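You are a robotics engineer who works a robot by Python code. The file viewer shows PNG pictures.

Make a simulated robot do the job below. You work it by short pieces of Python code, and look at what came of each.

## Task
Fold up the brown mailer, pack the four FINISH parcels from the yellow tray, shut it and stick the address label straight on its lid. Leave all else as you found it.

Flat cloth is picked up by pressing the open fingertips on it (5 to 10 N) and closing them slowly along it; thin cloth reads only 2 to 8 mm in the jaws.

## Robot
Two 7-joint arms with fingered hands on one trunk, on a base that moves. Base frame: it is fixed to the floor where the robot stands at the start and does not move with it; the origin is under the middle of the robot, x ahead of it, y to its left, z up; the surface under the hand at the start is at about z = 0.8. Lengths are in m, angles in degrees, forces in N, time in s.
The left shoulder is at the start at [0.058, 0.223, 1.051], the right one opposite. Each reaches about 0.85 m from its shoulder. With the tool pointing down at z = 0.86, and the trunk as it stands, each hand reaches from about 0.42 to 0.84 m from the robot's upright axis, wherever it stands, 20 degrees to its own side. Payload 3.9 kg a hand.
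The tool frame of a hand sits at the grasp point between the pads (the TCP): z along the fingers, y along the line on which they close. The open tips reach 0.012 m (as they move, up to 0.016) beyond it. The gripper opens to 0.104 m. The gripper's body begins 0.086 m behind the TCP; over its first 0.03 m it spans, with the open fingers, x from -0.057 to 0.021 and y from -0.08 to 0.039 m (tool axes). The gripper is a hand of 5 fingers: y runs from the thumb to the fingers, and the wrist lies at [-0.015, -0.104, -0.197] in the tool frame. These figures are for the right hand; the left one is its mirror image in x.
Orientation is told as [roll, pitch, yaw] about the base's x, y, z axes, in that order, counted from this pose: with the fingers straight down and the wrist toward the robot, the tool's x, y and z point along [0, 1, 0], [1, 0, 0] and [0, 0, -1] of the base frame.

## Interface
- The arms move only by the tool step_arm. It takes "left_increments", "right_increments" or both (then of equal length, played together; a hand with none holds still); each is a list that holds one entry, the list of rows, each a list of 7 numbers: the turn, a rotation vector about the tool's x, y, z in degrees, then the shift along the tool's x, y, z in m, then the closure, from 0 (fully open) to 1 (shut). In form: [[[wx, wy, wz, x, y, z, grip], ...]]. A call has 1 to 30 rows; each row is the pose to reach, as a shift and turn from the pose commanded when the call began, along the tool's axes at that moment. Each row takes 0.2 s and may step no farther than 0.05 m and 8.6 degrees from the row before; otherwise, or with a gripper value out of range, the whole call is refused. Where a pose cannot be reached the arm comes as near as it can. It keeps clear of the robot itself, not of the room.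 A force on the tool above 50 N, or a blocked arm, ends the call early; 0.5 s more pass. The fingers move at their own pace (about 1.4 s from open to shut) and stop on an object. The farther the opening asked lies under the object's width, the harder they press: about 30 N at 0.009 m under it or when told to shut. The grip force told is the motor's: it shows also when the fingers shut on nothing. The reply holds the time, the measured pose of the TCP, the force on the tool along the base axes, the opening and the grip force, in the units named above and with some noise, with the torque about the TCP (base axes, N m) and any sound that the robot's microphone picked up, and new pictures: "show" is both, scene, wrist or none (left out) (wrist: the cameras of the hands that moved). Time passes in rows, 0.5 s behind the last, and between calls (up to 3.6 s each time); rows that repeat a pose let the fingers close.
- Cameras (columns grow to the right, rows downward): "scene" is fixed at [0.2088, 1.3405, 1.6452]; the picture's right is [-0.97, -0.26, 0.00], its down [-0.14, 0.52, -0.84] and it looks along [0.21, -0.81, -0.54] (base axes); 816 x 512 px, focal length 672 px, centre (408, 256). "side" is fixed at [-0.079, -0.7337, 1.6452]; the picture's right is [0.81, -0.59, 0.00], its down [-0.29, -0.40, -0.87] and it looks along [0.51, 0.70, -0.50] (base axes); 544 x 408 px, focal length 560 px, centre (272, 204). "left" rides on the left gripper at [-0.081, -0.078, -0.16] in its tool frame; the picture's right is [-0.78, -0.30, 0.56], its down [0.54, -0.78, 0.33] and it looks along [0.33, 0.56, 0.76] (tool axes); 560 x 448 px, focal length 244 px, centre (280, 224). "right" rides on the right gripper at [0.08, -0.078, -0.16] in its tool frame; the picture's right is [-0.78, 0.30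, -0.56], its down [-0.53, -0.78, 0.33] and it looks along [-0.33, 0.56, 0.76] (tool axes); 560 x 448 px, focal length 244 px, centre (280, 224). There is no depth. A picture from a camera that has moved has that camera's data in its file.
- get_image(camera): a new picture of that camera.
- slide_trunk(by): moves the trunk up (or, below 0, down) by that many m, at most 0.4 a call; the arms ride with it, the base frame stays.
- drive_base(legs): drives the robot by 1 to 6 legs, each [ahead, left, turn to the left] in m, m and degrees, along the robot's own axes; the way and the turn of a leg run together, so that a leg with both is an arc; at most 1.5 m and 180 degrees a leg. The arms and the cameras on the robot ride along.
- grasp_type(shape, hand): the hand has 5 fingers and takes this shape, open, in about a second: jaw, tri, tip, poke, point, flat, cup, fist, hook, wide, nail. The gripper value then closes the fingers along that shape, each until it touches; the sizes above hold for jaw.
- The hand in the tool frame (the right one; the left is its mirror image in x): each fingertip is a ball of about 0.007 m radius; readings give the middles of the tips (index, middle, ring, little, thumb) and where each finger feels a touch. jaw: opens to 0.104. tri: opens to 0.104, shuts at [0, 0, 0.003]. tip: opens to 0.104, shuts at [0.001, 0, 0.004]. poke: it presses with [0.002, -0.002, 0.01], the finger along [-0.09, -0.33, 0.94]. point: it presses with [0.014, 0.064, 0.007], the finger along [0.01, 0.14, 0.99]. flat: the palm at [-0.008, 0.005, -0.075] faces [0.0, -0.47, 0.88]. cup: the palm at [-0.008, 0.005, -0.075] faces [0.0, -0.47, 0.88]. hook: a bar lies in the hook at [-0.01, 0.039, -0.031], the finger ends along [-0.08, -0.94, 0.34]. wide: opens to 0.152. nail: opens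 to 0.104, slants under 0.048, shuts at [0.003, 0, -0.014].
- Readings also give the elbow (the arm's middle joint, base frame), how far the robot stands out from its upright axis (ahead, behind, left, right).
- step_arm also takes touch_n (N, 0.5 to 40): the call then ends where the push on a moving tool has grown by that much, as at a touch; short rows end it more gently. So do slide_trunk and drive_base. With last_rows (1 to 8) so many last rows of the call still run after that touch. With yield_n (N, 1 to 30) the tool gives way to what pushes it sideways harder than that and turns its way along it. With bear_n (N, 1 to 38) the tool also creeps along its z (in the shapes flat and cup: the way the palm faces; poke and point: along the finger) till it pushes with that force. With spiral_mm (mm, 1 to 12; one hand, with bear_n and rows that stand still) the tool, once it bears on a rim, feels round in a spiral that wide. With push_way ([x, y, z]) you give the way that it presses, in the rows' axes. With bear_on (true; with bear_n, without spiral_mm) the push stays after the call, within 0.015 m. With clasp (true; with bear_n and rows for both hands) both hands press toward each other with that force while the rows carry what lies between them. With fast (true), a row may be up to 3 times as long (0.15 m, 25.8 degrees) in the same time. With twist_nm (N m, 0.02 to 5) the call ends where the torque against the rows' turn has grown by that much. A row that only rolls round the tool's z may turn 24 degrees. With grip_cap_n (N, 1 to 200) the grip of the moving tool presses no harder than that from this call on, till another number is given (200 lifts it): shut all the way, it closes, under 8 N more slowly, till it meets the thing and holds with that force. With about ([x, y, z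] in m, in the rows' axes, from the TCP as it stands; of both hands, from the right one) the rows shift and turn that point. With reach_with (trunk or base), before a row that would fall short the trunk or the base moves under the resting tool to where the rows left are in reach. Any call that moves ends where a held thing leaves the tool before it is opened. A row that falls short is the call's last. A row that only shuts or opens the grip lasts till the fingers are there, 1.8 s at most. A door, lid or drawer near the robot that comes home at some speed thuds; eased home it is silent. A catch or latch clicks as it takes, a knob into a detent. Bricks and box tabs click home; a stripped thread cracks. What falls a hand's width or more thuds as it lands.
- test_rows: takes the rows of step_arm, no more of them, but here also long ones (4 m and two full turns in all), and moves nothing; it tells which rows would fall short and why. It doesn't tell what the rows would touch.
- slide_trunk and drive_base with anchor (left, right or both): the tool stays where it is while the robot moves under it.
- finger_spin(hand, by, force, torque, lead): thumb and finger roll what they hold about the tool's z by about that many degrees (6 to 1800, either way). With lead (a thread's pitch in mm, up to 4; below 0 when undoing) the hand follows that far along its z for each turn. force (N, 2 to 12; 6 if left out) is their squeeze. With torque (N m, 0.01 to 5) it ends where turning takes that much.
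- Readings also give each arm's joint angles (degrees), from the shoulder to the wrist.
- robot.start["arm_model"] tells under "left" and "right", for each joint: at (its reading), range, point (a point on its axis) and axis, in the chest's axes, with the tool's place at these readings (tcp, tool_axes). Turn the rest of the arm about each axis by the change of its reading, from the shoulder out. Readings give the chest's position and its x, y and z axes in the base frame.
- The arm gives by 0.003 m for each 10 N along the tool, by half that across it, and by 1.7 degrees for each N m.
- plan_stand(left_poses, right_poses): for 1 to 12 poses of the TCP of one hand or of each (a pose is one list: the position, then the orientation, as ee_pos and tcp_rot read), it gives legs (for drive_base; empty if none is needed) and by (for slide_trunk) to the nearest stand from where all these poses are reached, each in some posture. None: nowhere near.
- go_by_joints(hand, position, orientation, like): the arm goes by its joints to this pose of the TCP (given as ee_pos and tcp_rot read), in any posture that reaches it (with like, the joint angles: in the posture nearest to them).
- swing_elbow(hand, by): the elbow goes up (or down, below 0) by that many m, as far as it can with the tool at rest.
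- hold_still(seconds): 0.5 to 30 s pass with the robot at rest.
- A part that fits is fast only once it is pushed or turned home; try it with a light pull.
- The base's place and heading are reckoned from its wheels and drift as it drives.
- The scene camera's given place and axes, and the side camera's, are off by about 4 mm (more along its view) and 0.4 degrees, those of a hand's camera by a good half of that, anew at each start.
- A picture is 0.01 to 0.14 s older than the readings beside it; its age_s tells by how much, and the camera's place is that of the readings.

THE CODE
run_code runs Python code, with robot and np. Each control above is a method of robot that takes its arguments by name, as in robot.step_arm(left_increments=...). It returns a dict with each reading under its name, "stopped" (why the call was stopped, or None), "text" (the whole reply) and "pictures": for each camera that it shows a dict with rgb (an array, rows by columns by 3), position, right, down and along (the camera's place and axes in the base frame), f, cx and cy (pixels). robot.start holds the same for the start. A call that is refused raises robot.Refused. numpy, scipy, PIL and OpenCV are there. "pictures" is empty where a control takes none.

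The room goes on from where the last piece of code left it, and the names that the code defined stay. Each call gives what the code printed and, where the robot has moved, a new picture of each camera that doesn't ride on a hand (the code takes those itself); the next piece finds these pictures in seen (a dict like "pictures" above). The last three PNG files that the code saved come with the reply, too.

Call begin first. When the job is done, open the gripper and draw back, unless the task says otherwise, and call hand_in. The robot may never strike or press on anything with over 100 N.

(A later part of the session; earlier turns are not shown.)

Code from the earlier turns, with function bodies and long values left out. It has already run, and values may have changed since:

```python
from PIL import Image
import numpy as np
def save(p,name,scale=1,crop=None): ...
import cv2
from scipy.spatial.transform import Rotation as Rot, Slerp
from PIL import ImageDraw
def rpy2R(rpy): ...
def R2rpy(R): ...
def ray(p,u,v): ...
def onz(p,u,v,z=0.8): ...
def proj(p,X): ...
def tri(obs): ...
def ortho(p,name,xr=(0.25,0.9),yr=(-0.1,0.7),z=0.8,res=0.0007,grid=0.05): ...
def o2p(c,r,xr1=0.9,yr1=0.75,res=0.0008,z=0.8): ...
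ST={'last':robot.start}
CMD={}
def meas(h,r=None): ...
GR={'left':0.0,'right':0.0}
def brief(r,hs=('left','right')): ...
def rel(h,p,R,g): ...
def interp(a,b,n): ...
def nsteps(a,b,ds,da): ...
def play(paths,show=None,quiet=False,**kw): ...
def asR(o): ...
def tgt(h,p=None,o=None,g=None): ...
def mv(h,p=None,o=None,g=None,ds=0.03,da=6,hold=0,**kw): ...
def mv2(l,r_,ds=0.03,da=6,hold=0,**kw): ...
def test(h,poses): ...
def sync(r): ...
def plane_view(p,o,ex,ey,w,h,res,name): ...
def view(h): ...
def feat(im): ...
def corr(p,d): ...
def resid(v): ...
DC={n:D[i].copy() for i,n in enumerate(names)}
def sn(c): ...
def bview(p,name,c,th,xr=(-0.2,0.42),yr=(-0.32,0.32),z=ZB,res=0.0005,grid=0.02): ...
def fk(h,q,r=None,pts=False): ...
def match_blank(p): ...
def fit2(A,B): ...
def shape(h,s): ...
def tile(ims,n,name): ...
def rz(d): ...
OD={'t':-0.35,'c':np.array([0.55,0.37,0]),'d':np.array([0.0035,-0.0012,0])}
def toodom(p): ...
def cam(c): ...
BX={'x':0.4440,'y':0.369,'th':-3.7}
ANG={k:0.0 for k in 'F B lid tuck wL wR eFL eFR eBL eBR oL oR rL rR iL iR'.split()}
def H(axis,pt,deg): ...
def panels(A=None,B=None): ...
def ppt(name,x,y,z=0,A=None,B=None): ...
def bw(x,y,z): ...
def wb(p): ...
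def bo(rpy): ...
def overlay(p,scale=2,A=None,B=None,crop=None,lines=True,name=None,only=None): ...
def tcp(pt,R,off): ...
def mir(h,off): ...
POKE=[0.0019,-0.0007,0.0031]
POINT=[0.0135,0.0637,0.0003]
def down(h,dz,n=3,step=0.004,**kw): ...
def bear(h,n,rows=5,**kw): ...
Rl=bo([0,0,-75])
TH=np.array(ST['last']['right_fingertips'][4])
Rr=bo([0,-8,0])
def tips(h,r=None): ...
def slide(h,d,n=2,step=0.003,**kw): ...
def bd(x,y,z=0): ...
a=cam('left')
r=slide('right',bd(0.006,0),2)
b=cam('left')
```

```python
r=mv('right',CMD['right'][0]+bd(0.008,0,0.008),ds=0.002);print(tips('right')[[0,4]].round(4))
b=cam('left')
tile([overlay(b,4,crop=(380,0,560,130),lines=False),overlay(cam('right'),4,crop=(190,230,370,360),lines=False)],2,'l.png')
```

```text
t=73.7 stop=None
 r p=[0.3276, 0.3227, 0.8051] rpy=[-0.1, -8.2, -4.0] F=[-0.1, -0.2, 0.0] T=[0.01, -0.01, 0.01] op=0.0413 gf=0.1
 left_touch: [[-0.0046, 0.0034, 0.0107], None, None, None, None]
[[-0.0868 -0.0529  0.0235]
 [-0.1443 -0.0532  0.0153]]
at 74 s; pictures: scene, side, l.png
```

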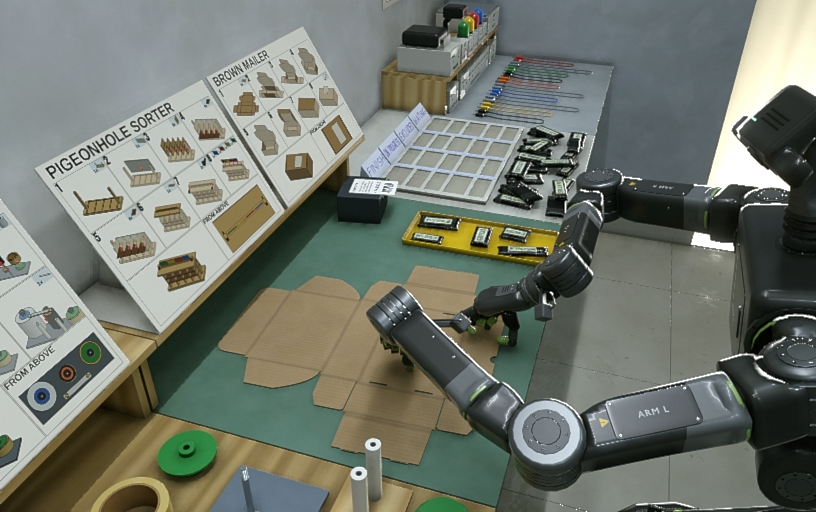

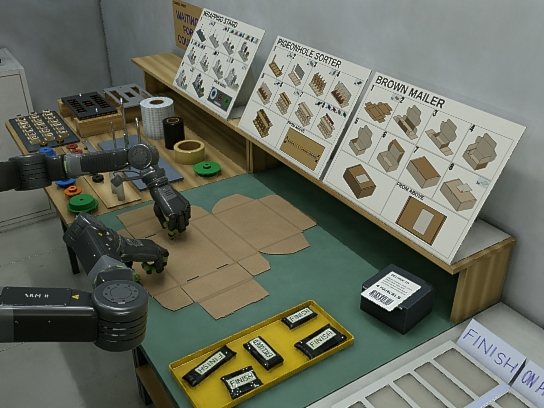

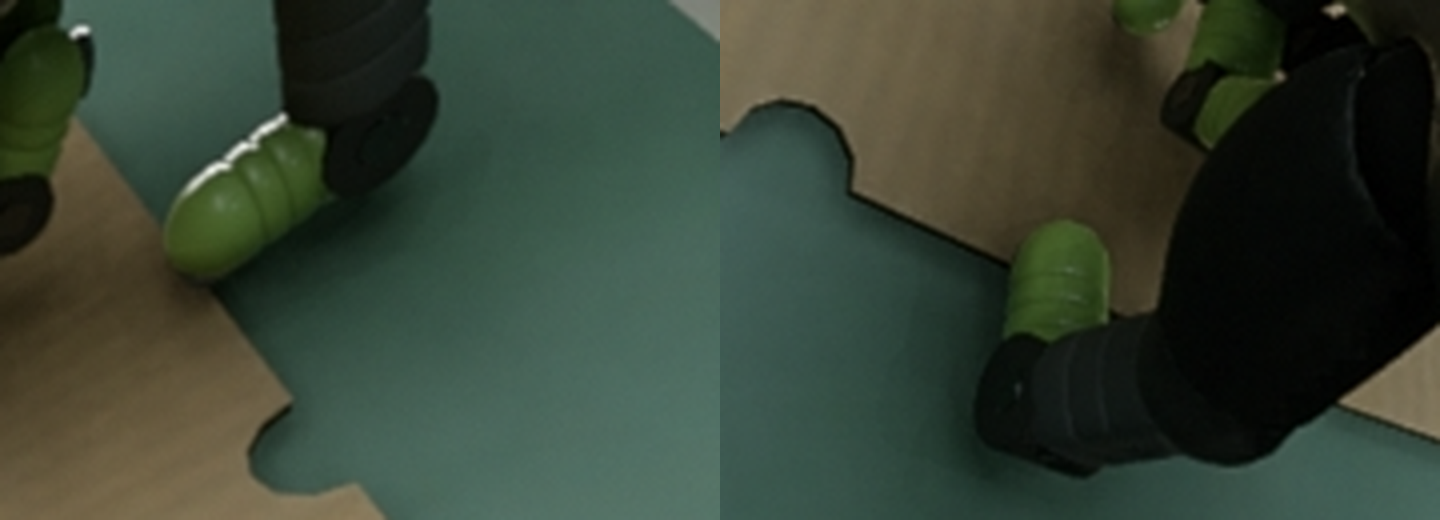

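```python
from scipy.optimize import minimize
def wmap(p):
    a=np.asarray(p['rgb']).astype('float32');r_,g,b=a[...,0],a[...,1],a[...,2];s=a.sum(-1)+1
    card=((r_-g)/s>0.02)&((g-b)/s>0.03)&((r_-b)/s<0.26)&(s>110)
    mat=((g-r_)/s>0.045)&((b-r_)/s>0.01)&(s>45)
    return card.astype('float32')-mat.astype('float32')
def silh(p,A,B):
    m=np.zeros(p['rgb'].shape[:2],'uint8')
    for k,(T,poly) in panels(A,B).items():
        if k.startswith('slot'): continue
        X=np.c_[np.array(poly),np.zeros(len(poly)),np.ones(len(poly))]@T.T;X=X[:,:3]
        if ((X-p['position'])@p['along']).min()<0.02: continue
        cv2.fillPoly(m,[np.round((proj(p,X)-0.5)*16).astype('int32')],255,cv2.LINE_AA,4)
    return m.astype('float32')/255
def fitblank(cams,keys=('x','y','th'),apply=True):
    W=[wmap(p) for p in cams]
    for p,w in zip(cams,W):   # only count card pixels that are not over other wood
        vv,uu=np.mgrid[0:w.shape[0],0:w.shape[1]]
        d=np.array(p['along'])+np.array(p['right'])*((uu-p['cx'])/p['f'])[...,None]+np.array(p['down'])*((vv-p['cy'])/p['f'])[...,None]
        X=p['position']+d*((0.8-p['position'][2])/np.minimum(d[...,2],-1e-3))[...,None]
        bad=(X[...,1]>0.675-0.068*(X[...,0]-0.25))|(X[...,0]>0.86+0.068*(X[...,1]-0.3))
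        w[bad&(w>0)]=0
    sc=np.array([0.005 if k in('x','y') else 1.0 if k=='th' else 5.0 for k in keys])
    v0=np.array([BX[k] if k in BX else ANG[k] for k in keys],float)
    def un(v):
        v=v0+v*sc;return {k:float(x) for k,x in zip(keys,v) if k in ANG},{k:float(x) for k,x in zip(keys,v) if k in BX}
    def f(v):
        A,B=un(v);return -sum((silh(p,A,B)*w).sum() for p,w in zip(cams,W))+2*(v**2).sum()
    n=len(keys);v=np.zeros(n);best=f(v)
    for st in (2,1,0.5,0.25,0.1):
        for it in range(25):
            imp=False
            for i in range(n):
                for s in(1,-1):
                    u=v.copy();u[i]+=s*st;fu=f(u)
                    if fu<best: v,best,imp=u,fu,True;break
            if not imp: break
    A,B=un(v);print('fit',{k:round(x,4) for k,x in {**B,**A}.items()})
    if apply: ANG.update(A);BX.update(B)
mv('right',CMD['right'][0]+[0,0,0.05],quiet=True)
shape('right','poke')
cs=[cam(c) for c in('scene','side','left','right')]
fitblank(cs)
Rr=bo([0,0,40])
mv('right',tcp(bw(0.0,-0.09,0.025),Rr,POKE),Rr)
r=down('right',0.025)
overlay(cam('scene'),3,crop=(200,200,600,500),name='s.png')
```

```text
fit {'x': 0.4527, 'y': 0.369, 'th': -0.2}
t=78.3 stop=None
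 r p=[0.4574, 0.2748, 0.8277] rpy=[0.3, -0.3, 40.0] F=[-0.2, -0.4, 0.2] T=[0.03, -0.02, 0.03] op=0.0000 gf=0.0
 left_touch: [[-0.0069, -0.0057, 0.008], None, None, None, None]
t=80.1 stop=stopped in row 6 (right hand): the force on the tool changed by as much as was asked; the commanded pose now lies on the row's line, as far along as the tool got
 r p=[0.4556, 0.2759, 0.8133] rpy=[0.3, -0.3, 40.0] F=[1.5, -0.5, 1.0] T=[-0.02, 0.03, -0.02] op=0.0000 gf=0.0
 left_touch: [[-0.0072, -0.0053, 0.0084], None, None, None, None]
 right_touch: [[0.006, 0.0037, 0.0108], None, None, None, None]
at 80 s; pictures: scene, side, s.png
```

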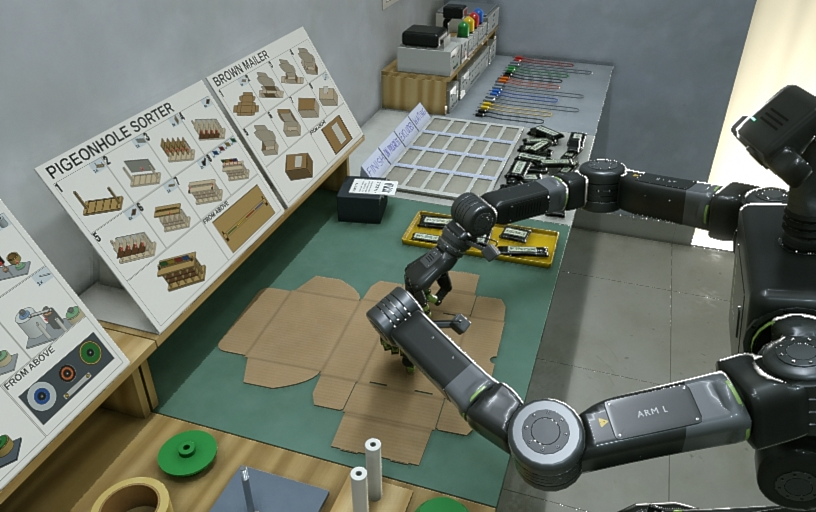

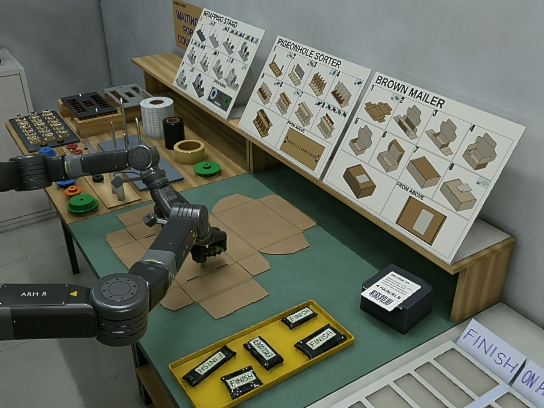

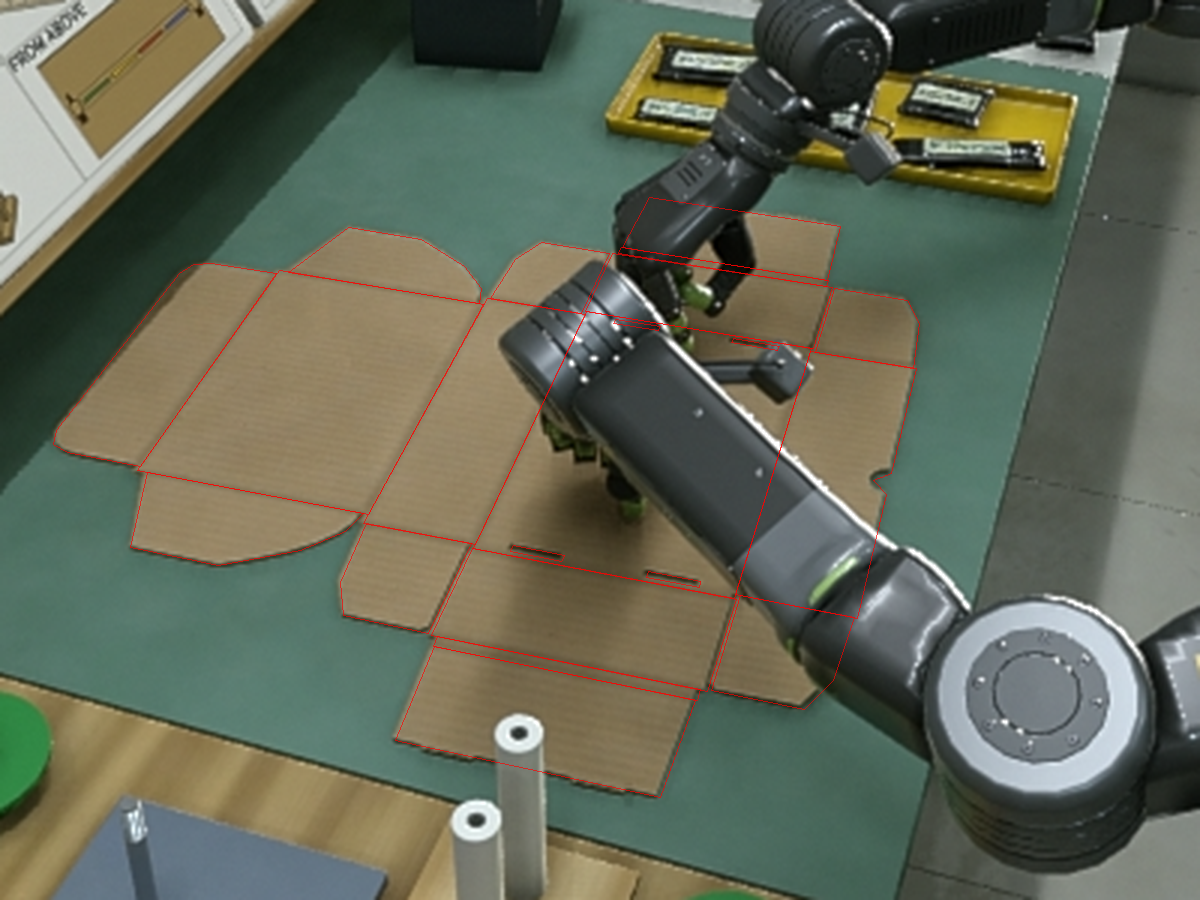

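```python
brief(ST['last']);print(ST['last']['left_fingertips'][0],ST['last']['right_fingertips'][0])
def drag(x,y,th,n=4,step=0.008,hands=('left','right')):
    N=max(2,int(np.ceil(max(np.hypot(x-BX['x'],y-BX['y']),abs(np.radians(th-BX['th']))*0.12)/step)))
    paths={}
    for h in hands:
        CMD[h]=meas(h);p,Rr=CMD[h];c=np.array([BX['x'],BX['y'],0]);P=[]
        for t in np.arange(1,N+1)/N:
            Rz=rz((th-BX['th'])*t);P.append((Rz@(p-c)+c+t*(np.array([x,y,0])-c),Rz@Rr,GR[h]))
        paths[h]=[(p,Rr,GR[h])]*2+P
    assert N<=28
    r=play(paths,bear_n=n);BX.update(x=x,y=y,th=th);return r
r=drag(0.38,0.355,-3.9)
fitblank([cam(c) for c in('scene','side','left','right')])
print(tips('left')[0],tips('right')[0]);print(ST['last']['left_fingertips'][0],ST['last']['right_fingertips'][0])
```

```text
t=80.1 stop=stopped in row 6 (right hand): the force on the tool changed by as much as was asked; the commanded pose now lies on the row's line, as far along as the tool got
 l p=[0.4494, 0.4356, 0.8101] rpy=[-0.1, -0.3, -78.9] F=[1.7, -2.2, 8.5] T=[0.01, 0.09, 0.02] op=0.0003 gf=0.0
 r p=[0.4556, 0.2759, 0.8133] rpy=[0.3, -0.3, 40.0] F=[1.5, -0.5, 1.0] T=[-0.02, 0.03, -0.02] op=0.0000 gf=0.0
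 left_touch: [[-0.0072, -0.0053, 0.0084], None, None, None, None]
 right_touch: [[0.006, 0.0037, 0.0108], None, None, None, None]
[-0.0049, -0.0069, 0.0] [0.0025, -0.0009, 0.0025]
t=83.0 stop=None
 l p=[0.3817, 0.4243, 0.809] rpy=[0.3, -0.3, -82.7] F=[1.8, 0.5, 6.5] T=[0.02, 0.06, -0.02] op=0.0003 gf=0.1
 r p=[0.3773, 0.2612, 0.8139] rpy=[0.1, -0.4, 36.4] F=[1.7, -0.6, 2.2] T=[0.01, 0.01, -0.01] op=0.0000 gf=0.0
 left_touch: [[-0.0061, -0.0077, 0.0068], None, None, None, None]
 right_touch: [[0.0043, 0.0026, 0.0115], None, None, None, None]
fit {'x': 0.4533, 'y': 0.3692, 'th': -0.15}
[-0.077069    0.06274019  0.01053294] [-0.07617938 -0.10551052  0.01121281]
[-0.0043, -0.0085, -0.0016] [0.0025, 0.0012, 0.0027]
at 83 s; pictures: scene, side
```

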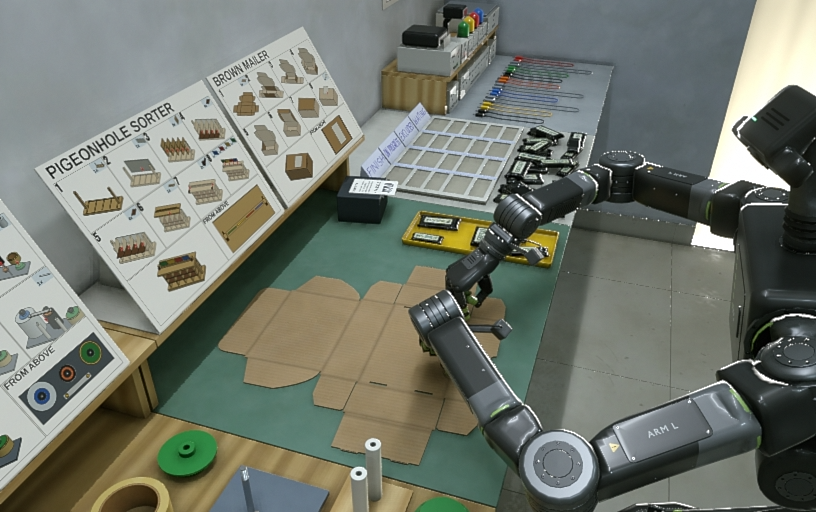

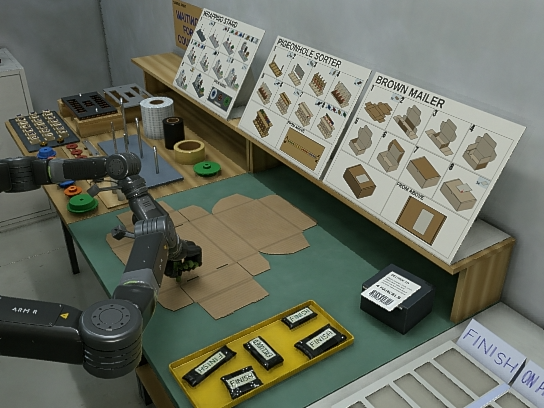

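```python
for h in('left','right'): CMD[h]=meas(h)
mv2((CMD['left'][0]+[0,0,0.05],),(CMD['right'][0]+[0,-0.08,0.1],),quiet=True)
shape('left','jaw')
Rl=bo([0,0,-70])
mv('left',bw(0.01,0.02,0.03),Rl,quiet=True)
r=down('left',0.03)
r=bear('left',5)
print(tips('left').round(4))
r=drag(0.40,0.36,-3.0,n=5,hands=('left',))
fitblank([cam(c) for c in('scene','side','left','right')])
print(tips('left').round(4));print(ST['last']['left_fingertips'])
```

```text
t=89.2 stop=stopped in row 6 (left hand): the force on the tool changed by as much as was asked; the commanded pose now lies on the row's line, as far along as the tool got
 l p=[0.4627, 0.3892, 0.8149] rpy=[-0.3, 0.3, -70.1] F=[0.0, -0.1, 0.5] T=[-0.03, -0.05, 0.01] op=0.0975 gf=0.1
 left_touch: [None, [0.0102, 0.0613, 0.0125], None, None, None]
t=90.5 stop=None
 l p=[0.462, 0.3884, 0.8165] rpy=[-0.2, -0.3, -70.1] F=[-0.6, 1.2, 4.9] T=[-0.18, -0.11, 0.01] op=0.0968 gf=0.1
 left_touch: [None, [0.0092, 0.0617, 0.0108], None, None, None]
[[ 0.0233 -0.0376  0.0137]
 [ 0.0388 -0.0328  0.0137]
 [ 0.054  -0.0266  0.0167]
 [ 0.0683 -0.0199  0.0359]
 [-0.0112  0.0747  0.0147]]
t=92.8 stop=None
 l p=[0.41, 0.3788, 0.8135] rpy=[0.0, -0.6, -72.5] F=[1.6, -0.5, 4.3] T=[-0.27, -0.15, 0.09] op=0.0967 gf=0.0
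 left_touch: [None, [0.0094, 0.0609, 0.0114], None, None, None]
fit {'x': 0.4525, 'y': 0.3692, 'th': 0.0}
[[-0.0304 -0.0478  0.011 ]
 [-0.0147 -0.0437  0.011 ]
 [ 0.0007 -0.0382  0.0141]
 [ 0.0152 -0.032   0.0333]
 [-0.0599  0.0659  0.0114]]
[[-0.0057, 0.0583, 0.0031], [0.0105, 0.0591, 0.0031], [0.0269, 0.0585, 0.0], [0.0425, 0.0572, -0.0192], [0.0004, -0.059, 0.0015]]
at 93 s; pictures: scene, side
```

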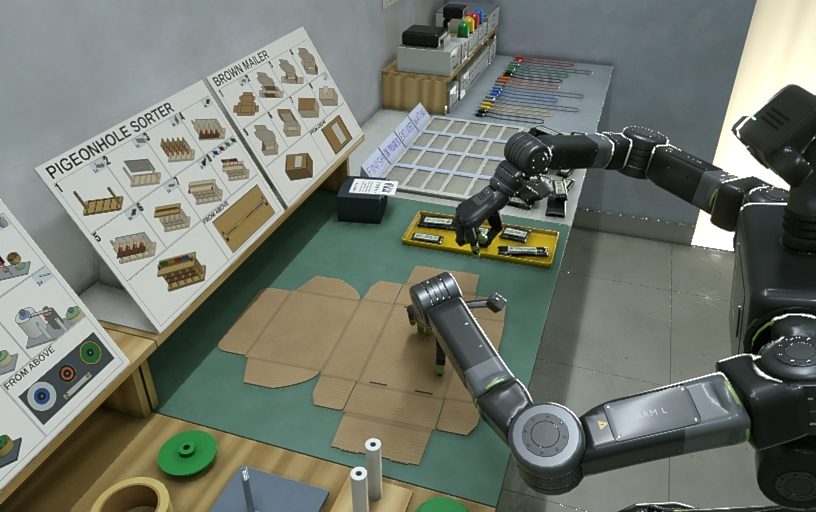

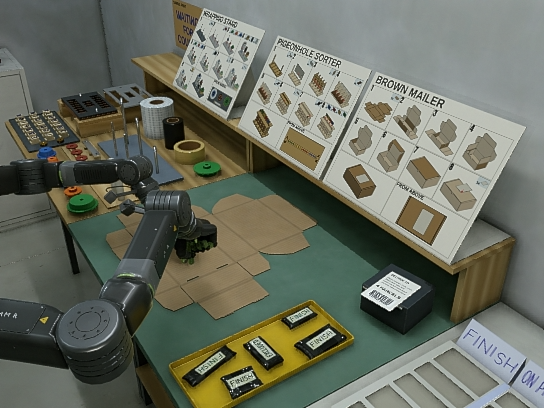

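```python
mv('left',meas('left')[0]+[0,0,0.03],quiet=True)
shape('left','wide')
Rl=bo([0,-1,-70])
mv('left',bw(0.01,0.01,0.015),Rl,quiet=True)
r=down('left',0.03)
r=bear('left',5)
print(tips('left').round(4))
r=drag(0.40,0.36,-3.0,n=5,hands=('left',))
fitblank([cam(c) for c in('scene','side','left','right')])
print(tips('left').round(4));print(ST['last']['left_fingertips'])
```

```text
t=99.5 stop=stopped in row 6 (left hand): the force on the tool changed by as much as was asked; the commanded pose now lies on the row's line, as far along as the tool got
 l p=[0.4612, 0.3802, 0.7966] rpy=[-0.4, -0.2, -70.4] F=[0.7, 0.9, 0.3] T=[-0.02, -0.06, 0.04] op=0.1521 gf=0.1
 left_touch: [None, [0.0105, 0.0887, -0.0055], None, None, None]
t=100.8 stop=None
 l p=[0.4615, 0.3799, 0.7954] rpy=[-0.2, -0.7, -70.4] F=[-0.4, 0.0, 3.7] T=[-0.21, -0.08, 0.05] op=0.1521 gf=0.1
 left_touch: [None, [0.0118, 0.0882, -0.0063], None, None, [-0.0006, -0.0836, -0.0087]]
[[ 0.0303 -0.0688  0.0104]
 [ 0.0474 -0.0636  0.0108]
 [ 0.0636 -0.058   0.0135]
 [ 0.0793 -0.0463  0.0348]
 [-0.0192  0.0903  0.0104]]
t=103.0 stop=None
 l p=[0.4119, 0.3701, 0.7952] rpy=[0.1, -0.6, -73.0] F=[1.7, 0.6, 4.0] T=[-0.26, -0.12, 0.06] op=0.1521 gf=0.2
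 left_touch: [None, [0.0103, 0.0873, -0.0061], None, None, [-0.0013, -0.0846, -0.0083]]
fit {'x': 0.4518, 'y': 0.3687, 'th': 0.1}
[[-0.0223 -0.079   0.01  ]
 [-0.0061 -0.0745  0.0087]
 [ 0.0113 -0.0698  0.0133]
 [ 0.0275 -0.0589  0.0347]
 [-0.0656  0.0815  0.01  ]]
[[-0.0066, 0.0822, -0.014], [0.0102, 0.0826, -0.0126], [0.0283, 0.0832, -0.0172], [0.047, 0.0777, -0.0386], [-0.0013, -0.0839, -0.0157]]
at 103 s; pictures: scene, side
```

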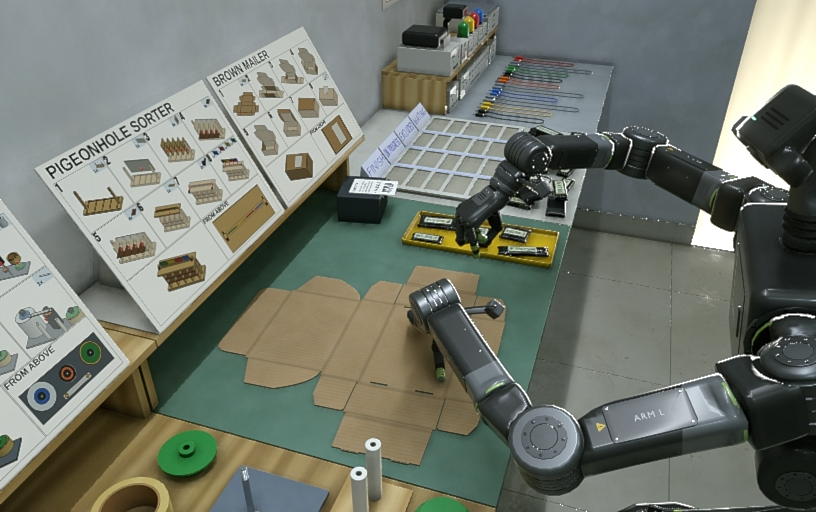

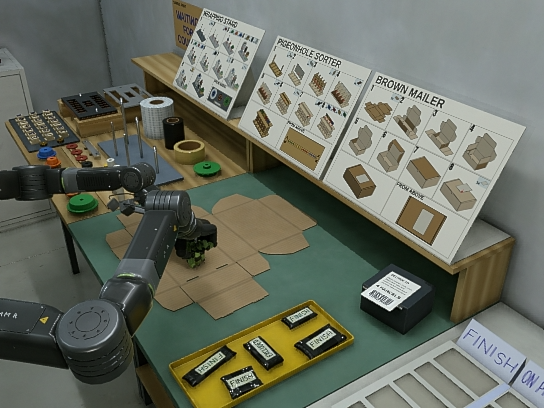

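```python
mv('left',meas('left')[0]+[0,0,0.08],quiet=True)
shape('left','point');shape('right','point')
print(ST['last']['left_fingertips'][0],ST['last']['right_fingertips'][0])
Rl=bo([0,5,-20]);Rr=bo([0,5,15])
def at(h,pt,R,off): return tcp(bw(*pt),R,mir(h,off))
mv2((at('left',(0.164,0.16,0.08),Rl,POINT),Rl),(at('right',(0.164,-0.16,0.08),Rr,POINT),Rr),quiet=True)
mv2((at('left',(0.164,0.16,0.02),Rl,POINT),Rl),(at('right',(0.164,-0.16,0.02),Rr,POINT),Rr))
print(tips('left')[0],tips('right')[0],ST['last']['left_elbow'])
down('left',0.02,2);down('right',0.02,2)
print(tips('left')[0],tips('right')[0])
overlay(cam('left'),name='l.png');overlay(cam('right'),name='r.png')
```

```text
[-0.0138, 0.0627, 0.0004] [0.0132, 0.0599, 0.0025]
t=112.0 stop=None
 l p=[0.5613, 0.5632, 0.8223] rpy=[-0.1, 5.8, -20.4] F=[-0.6, 0.4, -0.5] T=[-0.03, 0.04, 0.01] op=0.0960 gf=0.1
 r p=[0.5573, 0.1809, 0.825] rpy=[-0.3, 5.1, 15.0] F=[-0.5, 0.2, 1.0] T=[0.01, 0.01, 0.03] op=0.0000 gf=0.0
[0.16344922 0.1594995  0.01558978] [ 0.15836422 -0.16118451  0.01632237] [0.1987, 0.7116, 1.0012]
t=113.4 stop=stopped in row 5 (left hand): the force on the tool changed by as much as was asked; the commanded pose now lies on the row's line, as far along as the tool got
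 l p=[0.5607, 0.5618, 0.8123] rpy=[0.0, 5.6, -20.6] F=[0.5, 0.4, 0.1] T=[-0.04, -0.07, 0.04] op=0.0000 gf=0.1
 left_touch: [[-0.0141, 0.0628, 0.0054], None, None, None, None]
t=114.9 stop=stopped in row 5 (right hand): the force on the tool changed by as much as was asked; the commanded pose now lies on the row's line, as far along as the tool got
 r p=[0.5591, 0.1817, 0.8131] rpy=[-0.2, 5.1, 14.9] F=[-0.3, -1.0, -0.2] T=[0.0, -0.02, 0.0] op=0.0959 gf=0.1
 left_touch: [[-0.014, 0.063, 0.0057], None, None, None, None]
[0.16244507 0.15810765 0.00598346] [ 0.16499179 -0.15640328  0.00824615]
at 115 s; pictures: scene, side, l.png, r.png
```

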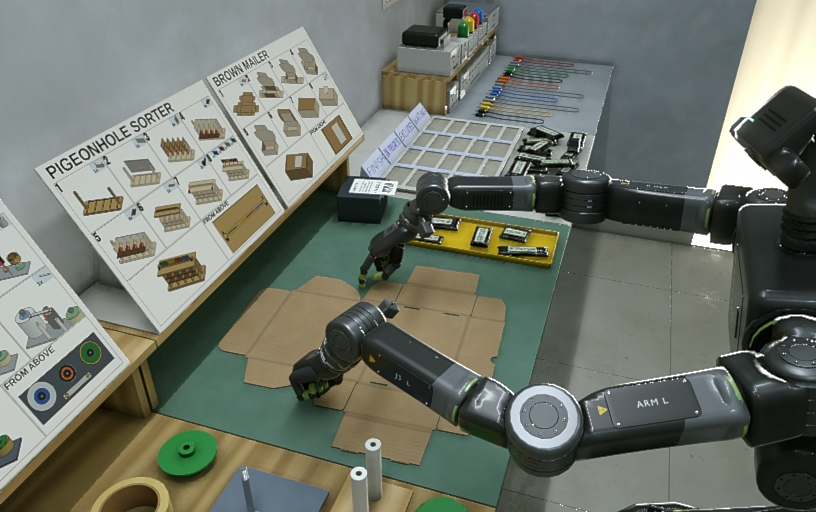

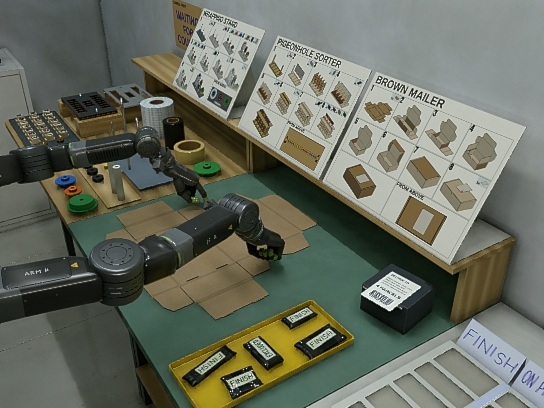

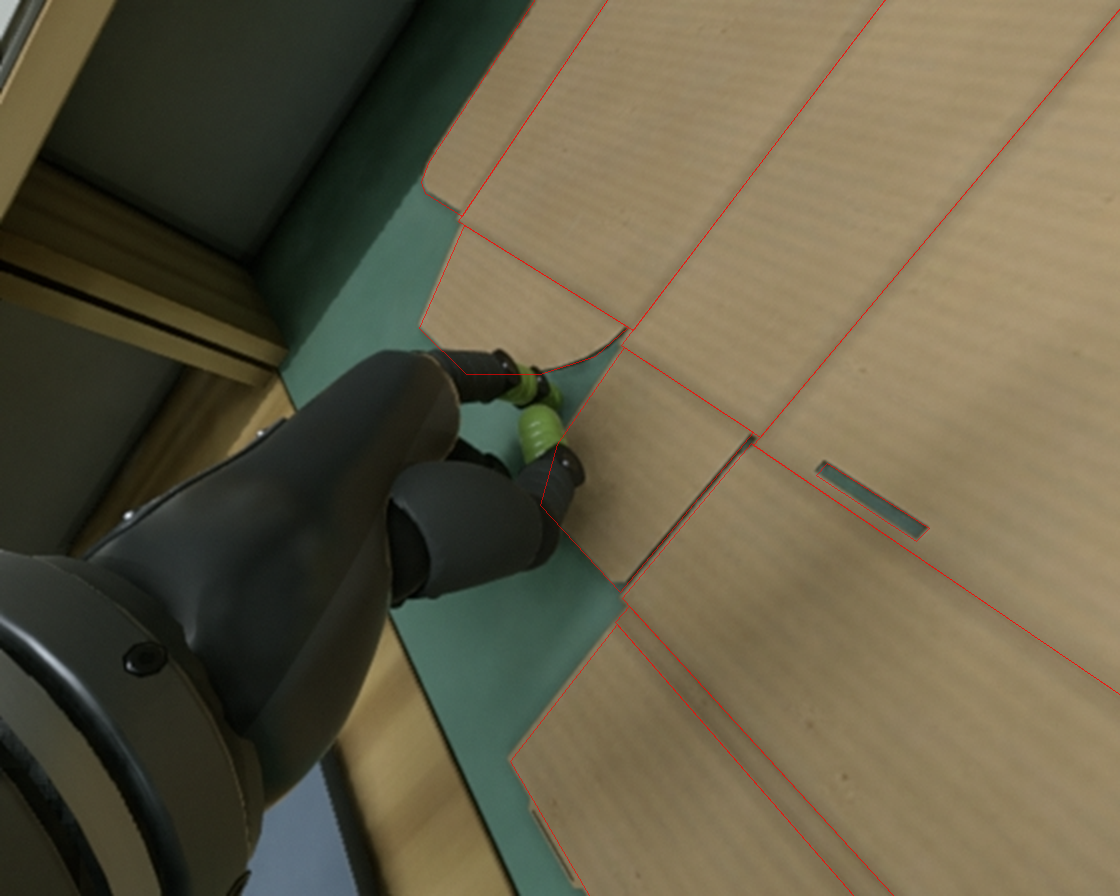

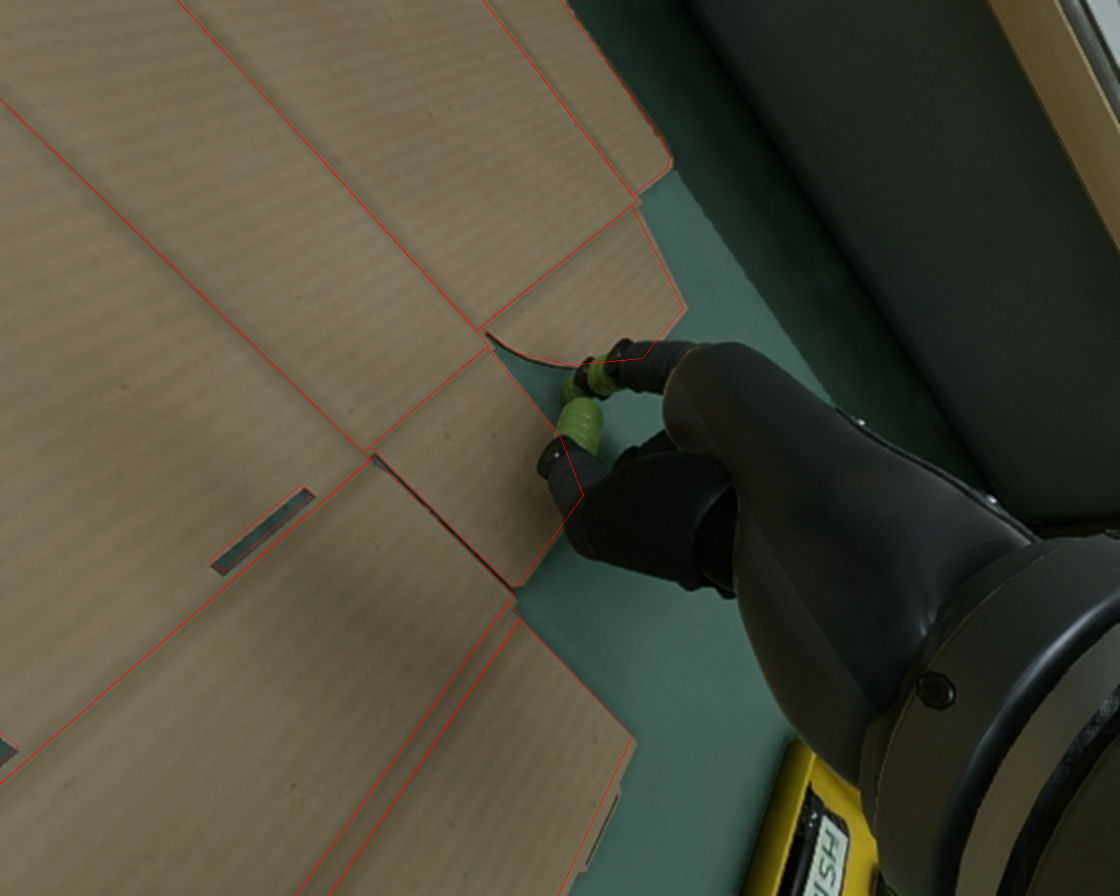

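```python
mv2((meas('left')[0]+bd(-0.008,0,0.0003),),(meas('right')[0]+bd(-0.0105,0,-0.0015),),ds=0.005,quiet=True)
def rigid(x,y,th,hands=('left','right'),step=0.01,**kw):
    N=max(2,int(np.ceil(max(np.hypot(x-BX['x'],y-BX['y']),abs(np.radians(th-BX['th']))*0.16)/step)))
    paths={}
    for h in hands:
        p,Rr=CMD[h];c=np.array([BX['x'],BX['y'],0]);P=[]
        for t in np.arange(1,N+1)/N:
            Rz=rz((th-BX['th'])*t);P.append((Rz@(p-c)+c+t*(np.array([x,y,0])-c),Rz@Rr,GR[h]))
        paths[h]=P
    r=play(paths,**kw);BX.update(x=x,y=y,th=th);return r
rigid(0.38,0.36,-3.0)
allc=lambda:[cam(c) for c in('scene','side','left','right')]
fitblank(allc());print(tips('left')[0],tips('right')[0])
```

```text
t=119.0 stop=None
 l p=[0.4902, 0.5475, 0.8127] rpy=[-0.3, 5.6, -23.6] F=[-0.4, 0.0, 1.8] T=[-0.06, 0.0, 0.03] op=0.0000 gf=0.0
 r p=[0.4647, 0.1682, 0.8123] rpy=[-0.3, 4.8, 11.8] F=[1.9, -0.7, 1.2] T=[0.04, -0.04, 0.0] op=0.0963 gf=0.0
 left_touch: [[-0.0163, 0.0589, 0.0039], None, None, None, None]
 right_touch: [[0.0144, 0.0585, 0.0038], None, None, None, None]
fit {'x': 0.3812, 'y': 0.3612, 'th': -3.0}
[0.15338415 0.15674347 0.00607675] [ 0.15057429 -0.15915609  0.00625928]
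at 119 s; pictures: scene, side
```

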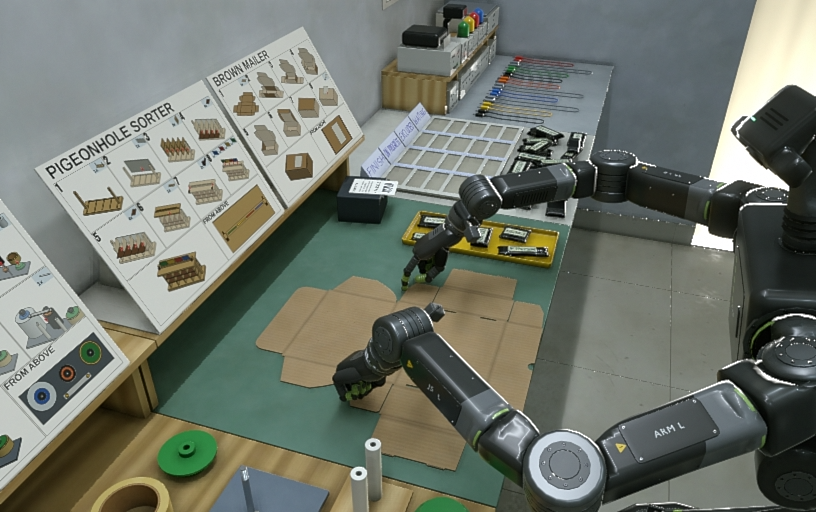

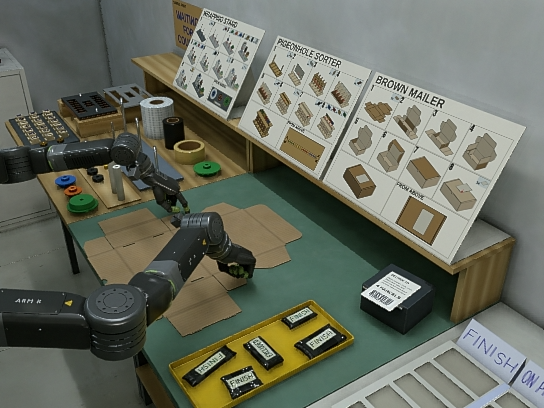

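```python
rigid(0.285,0.345,-3.9)
mv2((CMD['left'][0]+bd(0.004,0,0.01),),(CMD['right'][0]+bd(0.004,0,0.01),),quiet=True)
mv2((bw(0.14,0.15,0.17),bo([0,5,-25])),(bw(0.14,-0.17,0.17),bo([0,5,25])),quiet=True)
r=robot.drive_base(legs=[[-0.11,-0.03,0]]);sync(r);brief(r);print(r['robot x, y, heading'])
pl,pr=cam('left'),cam('right')
fitblank([pl],apply=False);fitblank([pr],apply=False);fitblank([cam('scene'),cam('side')],apply=False)
overlay(pl,name='l.png');overlay(pr,name='r.png')
```

```text
t=122.2 stop=None
 l p=[0.3983, 0.5289, 0.813] rpy=[-0.2, 5.2, -24.5] F=[0.6, 0.5, 2.0] T=[-0.11, -0.11, 0.03] op=0.0000 gf=0.1
 r p=[0.3667, 0.151, 0.8109] rpy=[-0.2, 5.1, 10.7] F=[0.5, 0.2, 0.0] T=[-0.02, 0.01, -0.02] op=0.0000 gf=0.0
 left_touch: [[-0.0141, 0.0606, 0.0047], None, None, None, None]
 right_touch: [[0.0149, 0.0592, 0.0052], None, None, None, None]
t=126.9 stop=None
 l p=[0.3228, 0.4644, 0.9677] rpy=[0.0, 5.2, -28.7] F=[0.0, 0.1, 0.0] T=[0.0, -0.02, 0.03] op=0.0959 gf=0.1
 r p=[0.2992, 0.145, 0.9704] rpy=[-0.1, 5.1, 21.2] F=[0.0, 0.6, 0.3] T=[0.0, 0.02, 0.0] op=0.0961 gf=0.2
[-0.2956, 0.3668, -4.9]
fit {'x': 0.2875, 'y': 0.3487, 'th': -4.65}
fit {'x': 0.288, 'y': 0.3487, 'th': -4.65}
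fit {'x': 0.288, 'y': 0.35, 'th': -4.55}
at 127 s; pictures: scene, side, l.png, r.png
```

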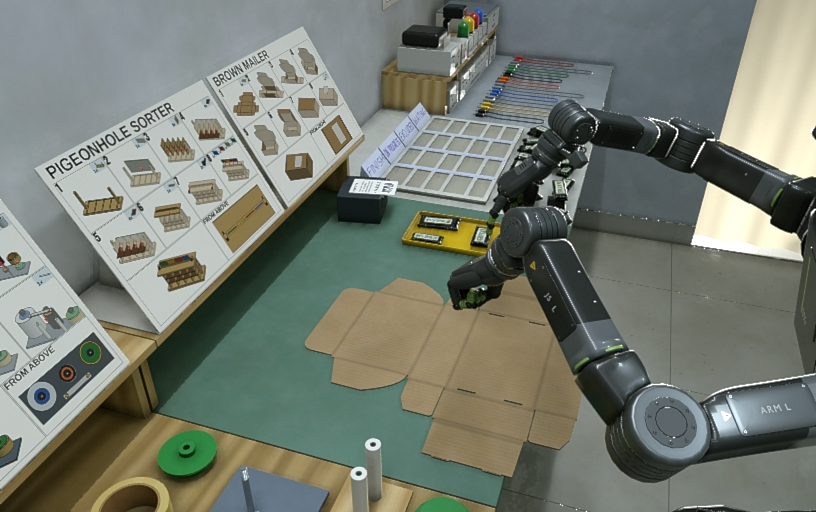

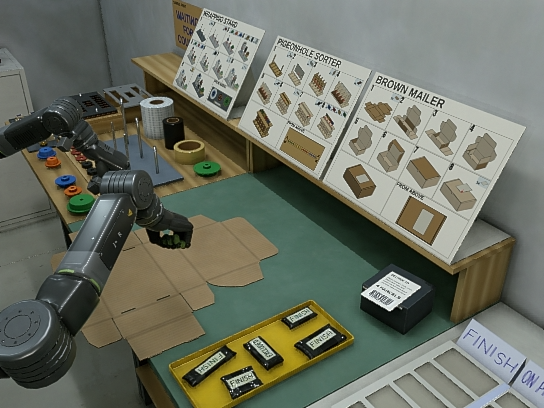

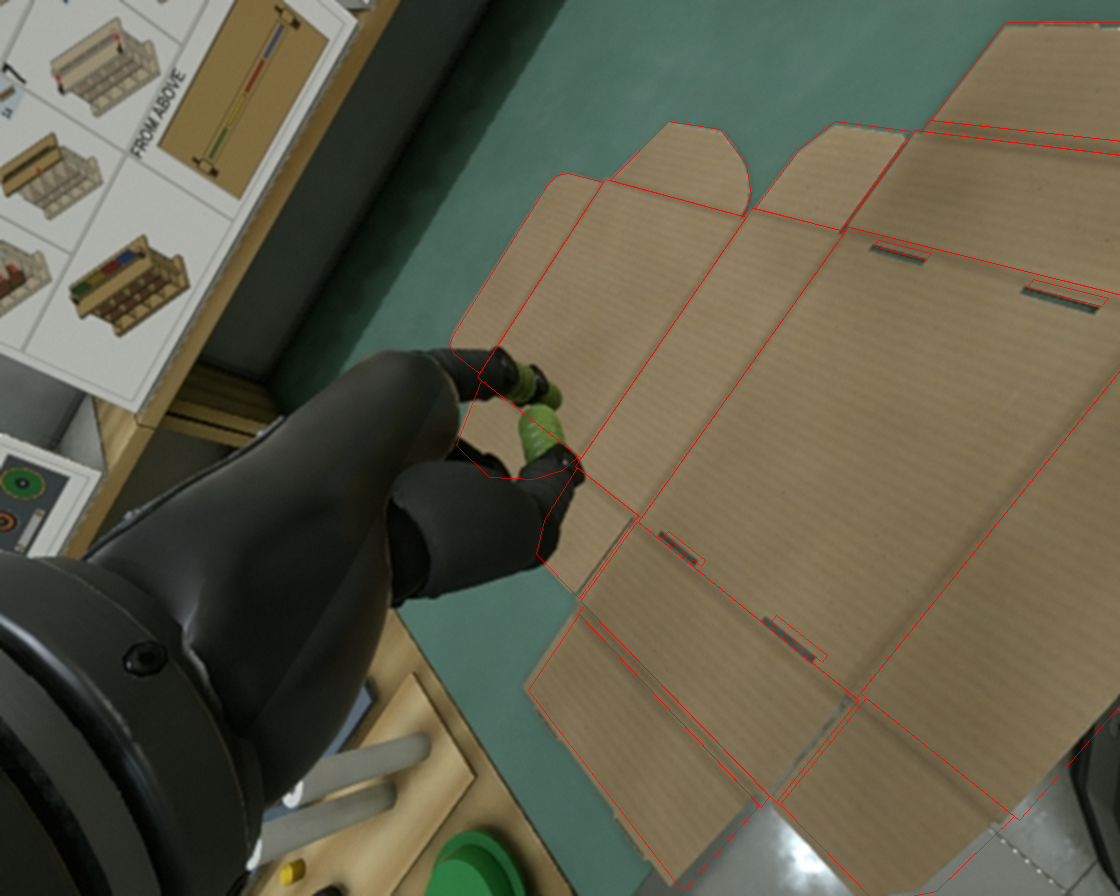

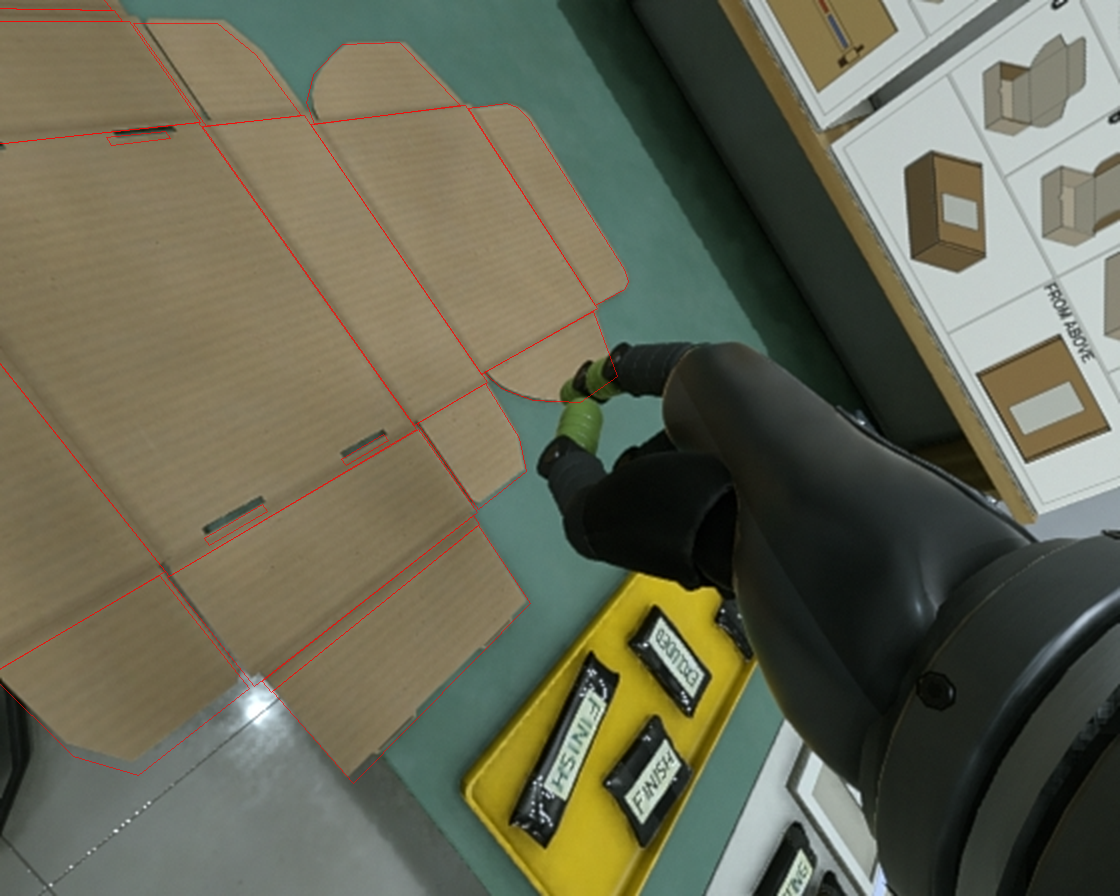

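```python
BX.update(x=0.288,y=0.349,th=-4.6)
shape('left','jaw');shape('right','nail')
THUMB=[0.0012,-0.0289,-0.0148]
Rl=bo([0,1,-80]);Rr=bo([0,-30,10])
def wallpt(phi,rc,off=0.0095):
    f=np.radians(phi);return (-rc*np.cos(f)-off*np.sin(f), 0.0015+rc*np.sin(f)-off*np.cos(f))
def fpath(phi,y=-0.055,rc=0.052):
    dx,z=wallpt(phi,rc);return at('right',(-0.08+dx,y,z),Rr,THUMB)
print(test('right',[(at('right',(-0.185,-0.055,0.08),Rr,THUMB),Rr),(at('right',(-0.185,-0.055,-0.012),Rr,THUMB),Rr)]+[(fpath(f),Rr) for f in (0,45,90,125)]))
mv2((bw(0.025,0.07,0.03),Rl),(at('right',(-0.17,-0.10,0.12),Rr,THUMB),Rr,0.6))
down('left',0.03);bear('left',10)
print(tips('left').round(3))
```

```text
every row is in reach
right fingertips at the last pose, as now bent (base frame): [[0.309, 0.307, 0.877], [0.232, 0.29, 0.891], [0.226, 0.273, 0.897], [0.223, 0.261, 0.901], [0.211, 0.298, 0.82]]
t=131.5 stop=None
 l p=[0.3163, 0.417, 0.831] rpy=[0.0, 1.0, -84.7] F=[0.4, 0.4, 0.3] T=[-0.01, -0.02, -0.03] op=0.1034 gf=0.0
 r p=[0.146, 0.2645, 0.9215] rpy=[-0.2, -29.5, 5.4] F=[0.4, -0.5, -0.7] T=[0.0, -0.02, 0.02] op=0.0423 gf=0.0
t=133.3 stop=stopped in row 6 (left hand): the force on the tool changed by as much as was asked; the commanded pose now lies on the row's line, as far along as the tool got
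 l p=[0.3168, 0.4167, 0.8162] rpy=[0.0, 0.9, -84.7] F=[-0.2, 0.2, 0.5] T=[-0.01, 0.01, -0.02] op=0.1034 gf=0.0
 left_touch: [None, [0.0072, 0.0619, 0.0123], None, None, None]
t=134.4 stop=None
 l p=[0.3175, 0.4176, 0.8137] rpy=[0.3, -0.3, -84.6] F=[-1.4, 2.1, 10.3] T=[-0.63, -0.14, -0.06] op=0.1027 gf=0.0
 left_touch: [None, [0.0091, 0.0623, 0.0108], None, None, None]
[[0.028 0.012 0.011]
 [0.044 0.015 0.01 ]
 [0.062 0.016 0.014]
 [0.074 0.025 0.032]
 [0.013 0.13  0.011]]
at 134 s; pictures: scene, side
```

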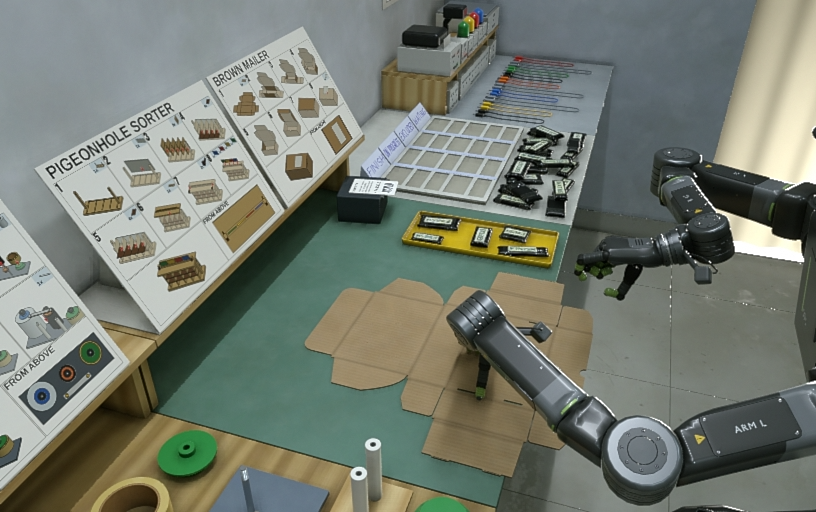

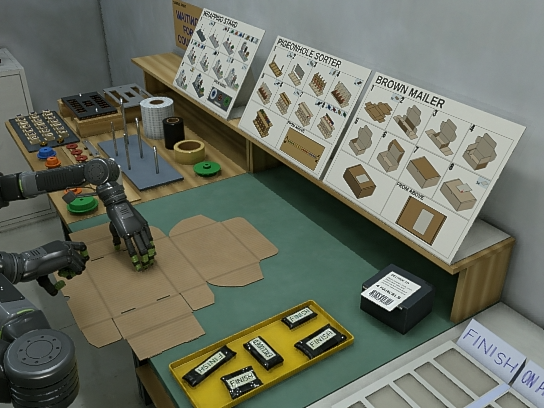

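```python
CMD['left']=(meas('left')[0],bo([0,-2,-80]))
p,Rm=meas('left');CMD['left']=(p,Rm)
mv('left',p+[0,0,0.003],bo([0,-2.5,-80]),quiet=True);bear('left',10)
mv('right',at('right',(-0.185,-0.055,0.05),Rr,THUMB),Rr,quiet=True)
mv('right',at('right',(-0.178,-0.055,-0.011),Rr,THUMB),Rr,ds=0.015,quiet=True)
mv('right',at('right',(-0.132,-0.055,-0.011),Rr,THUMB),Rr,ds=0.01)
print(tips('right').round(3))
def arc(h,f,phis,R,**kw): return play({h:[(f(a),R,GR[h]) for a in phis]},**kw)
r=arc('right',fpath,list(range(0,46,5))+[45]*3,Rr)
print(tips('right').round(3))
overlay(cam('left'),name='l.png',A={'F':45});overlay(cam('right'),name='r.png',A={'F':45})
```

```text
t=136.6 stop=None
 l p=[0.3171, 0.417, 0.8139] rpy=[0.1, -1.5, -84.7] F=[-0.8, 1.2, 10.6] T=[-0.18, -0.07, -0.07] op=0.1027 gf=0.1
 left_touch: [None, [0.0083, 0.062, 0.0108], None, None, [0.001, -0.0601, 0.0073]]
t=140.7 stop=None
 r p=[0.1861, 0.3047, 0.7914] rpy=[-0.4, -29.5, 5.6] F=[-3.9, -0.5, -0.5] T=[0.0, -0.07, 0.01] op=0.0423 gf=0.1
 left_touch: [None, [0.0093, 0.0637, 0.0116], None, None, [0.0007, -0.0596, 0.007]]
 right_touch: [None, None, None, None, [-0.0047, -0.0403, -0.0343]]
[[-0.081 -0.048  0.017]
 [-0.123 -0.066  0.031]
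 [-0.126 -0.083  0.036]
 [-0.128 -0.095  0.041]
 [-0.13  -0.057 -0.009]]
t=143.8 stop=None
 r p=[0.1946, 0.3025, 0.8319] rpy=[-0.4, -29.6, 5.7] F=[-4.0, -1.3, -3.8] T=[-0.01, -0.16, 0.05] op=0.0419 gf=0.1
 left_touch: [None, [0.0064, 0.0605, 0.0119], None, None, [-0.0029, -0.0649, 0.0077]]
 right_touch: [None, None, None, None, [0.0023, -0.0237, -0.0192]]
[[-0.072 -0.049  0.058]
 [-0.114 -0.067  0.071]
 [-0.118 -0.084  0.077]
 [-0.12  -0.096  0.082]
 [-0.121 -0.057  0.032]]
at 145 s; pictures: scene, side, l.png, r.png
```

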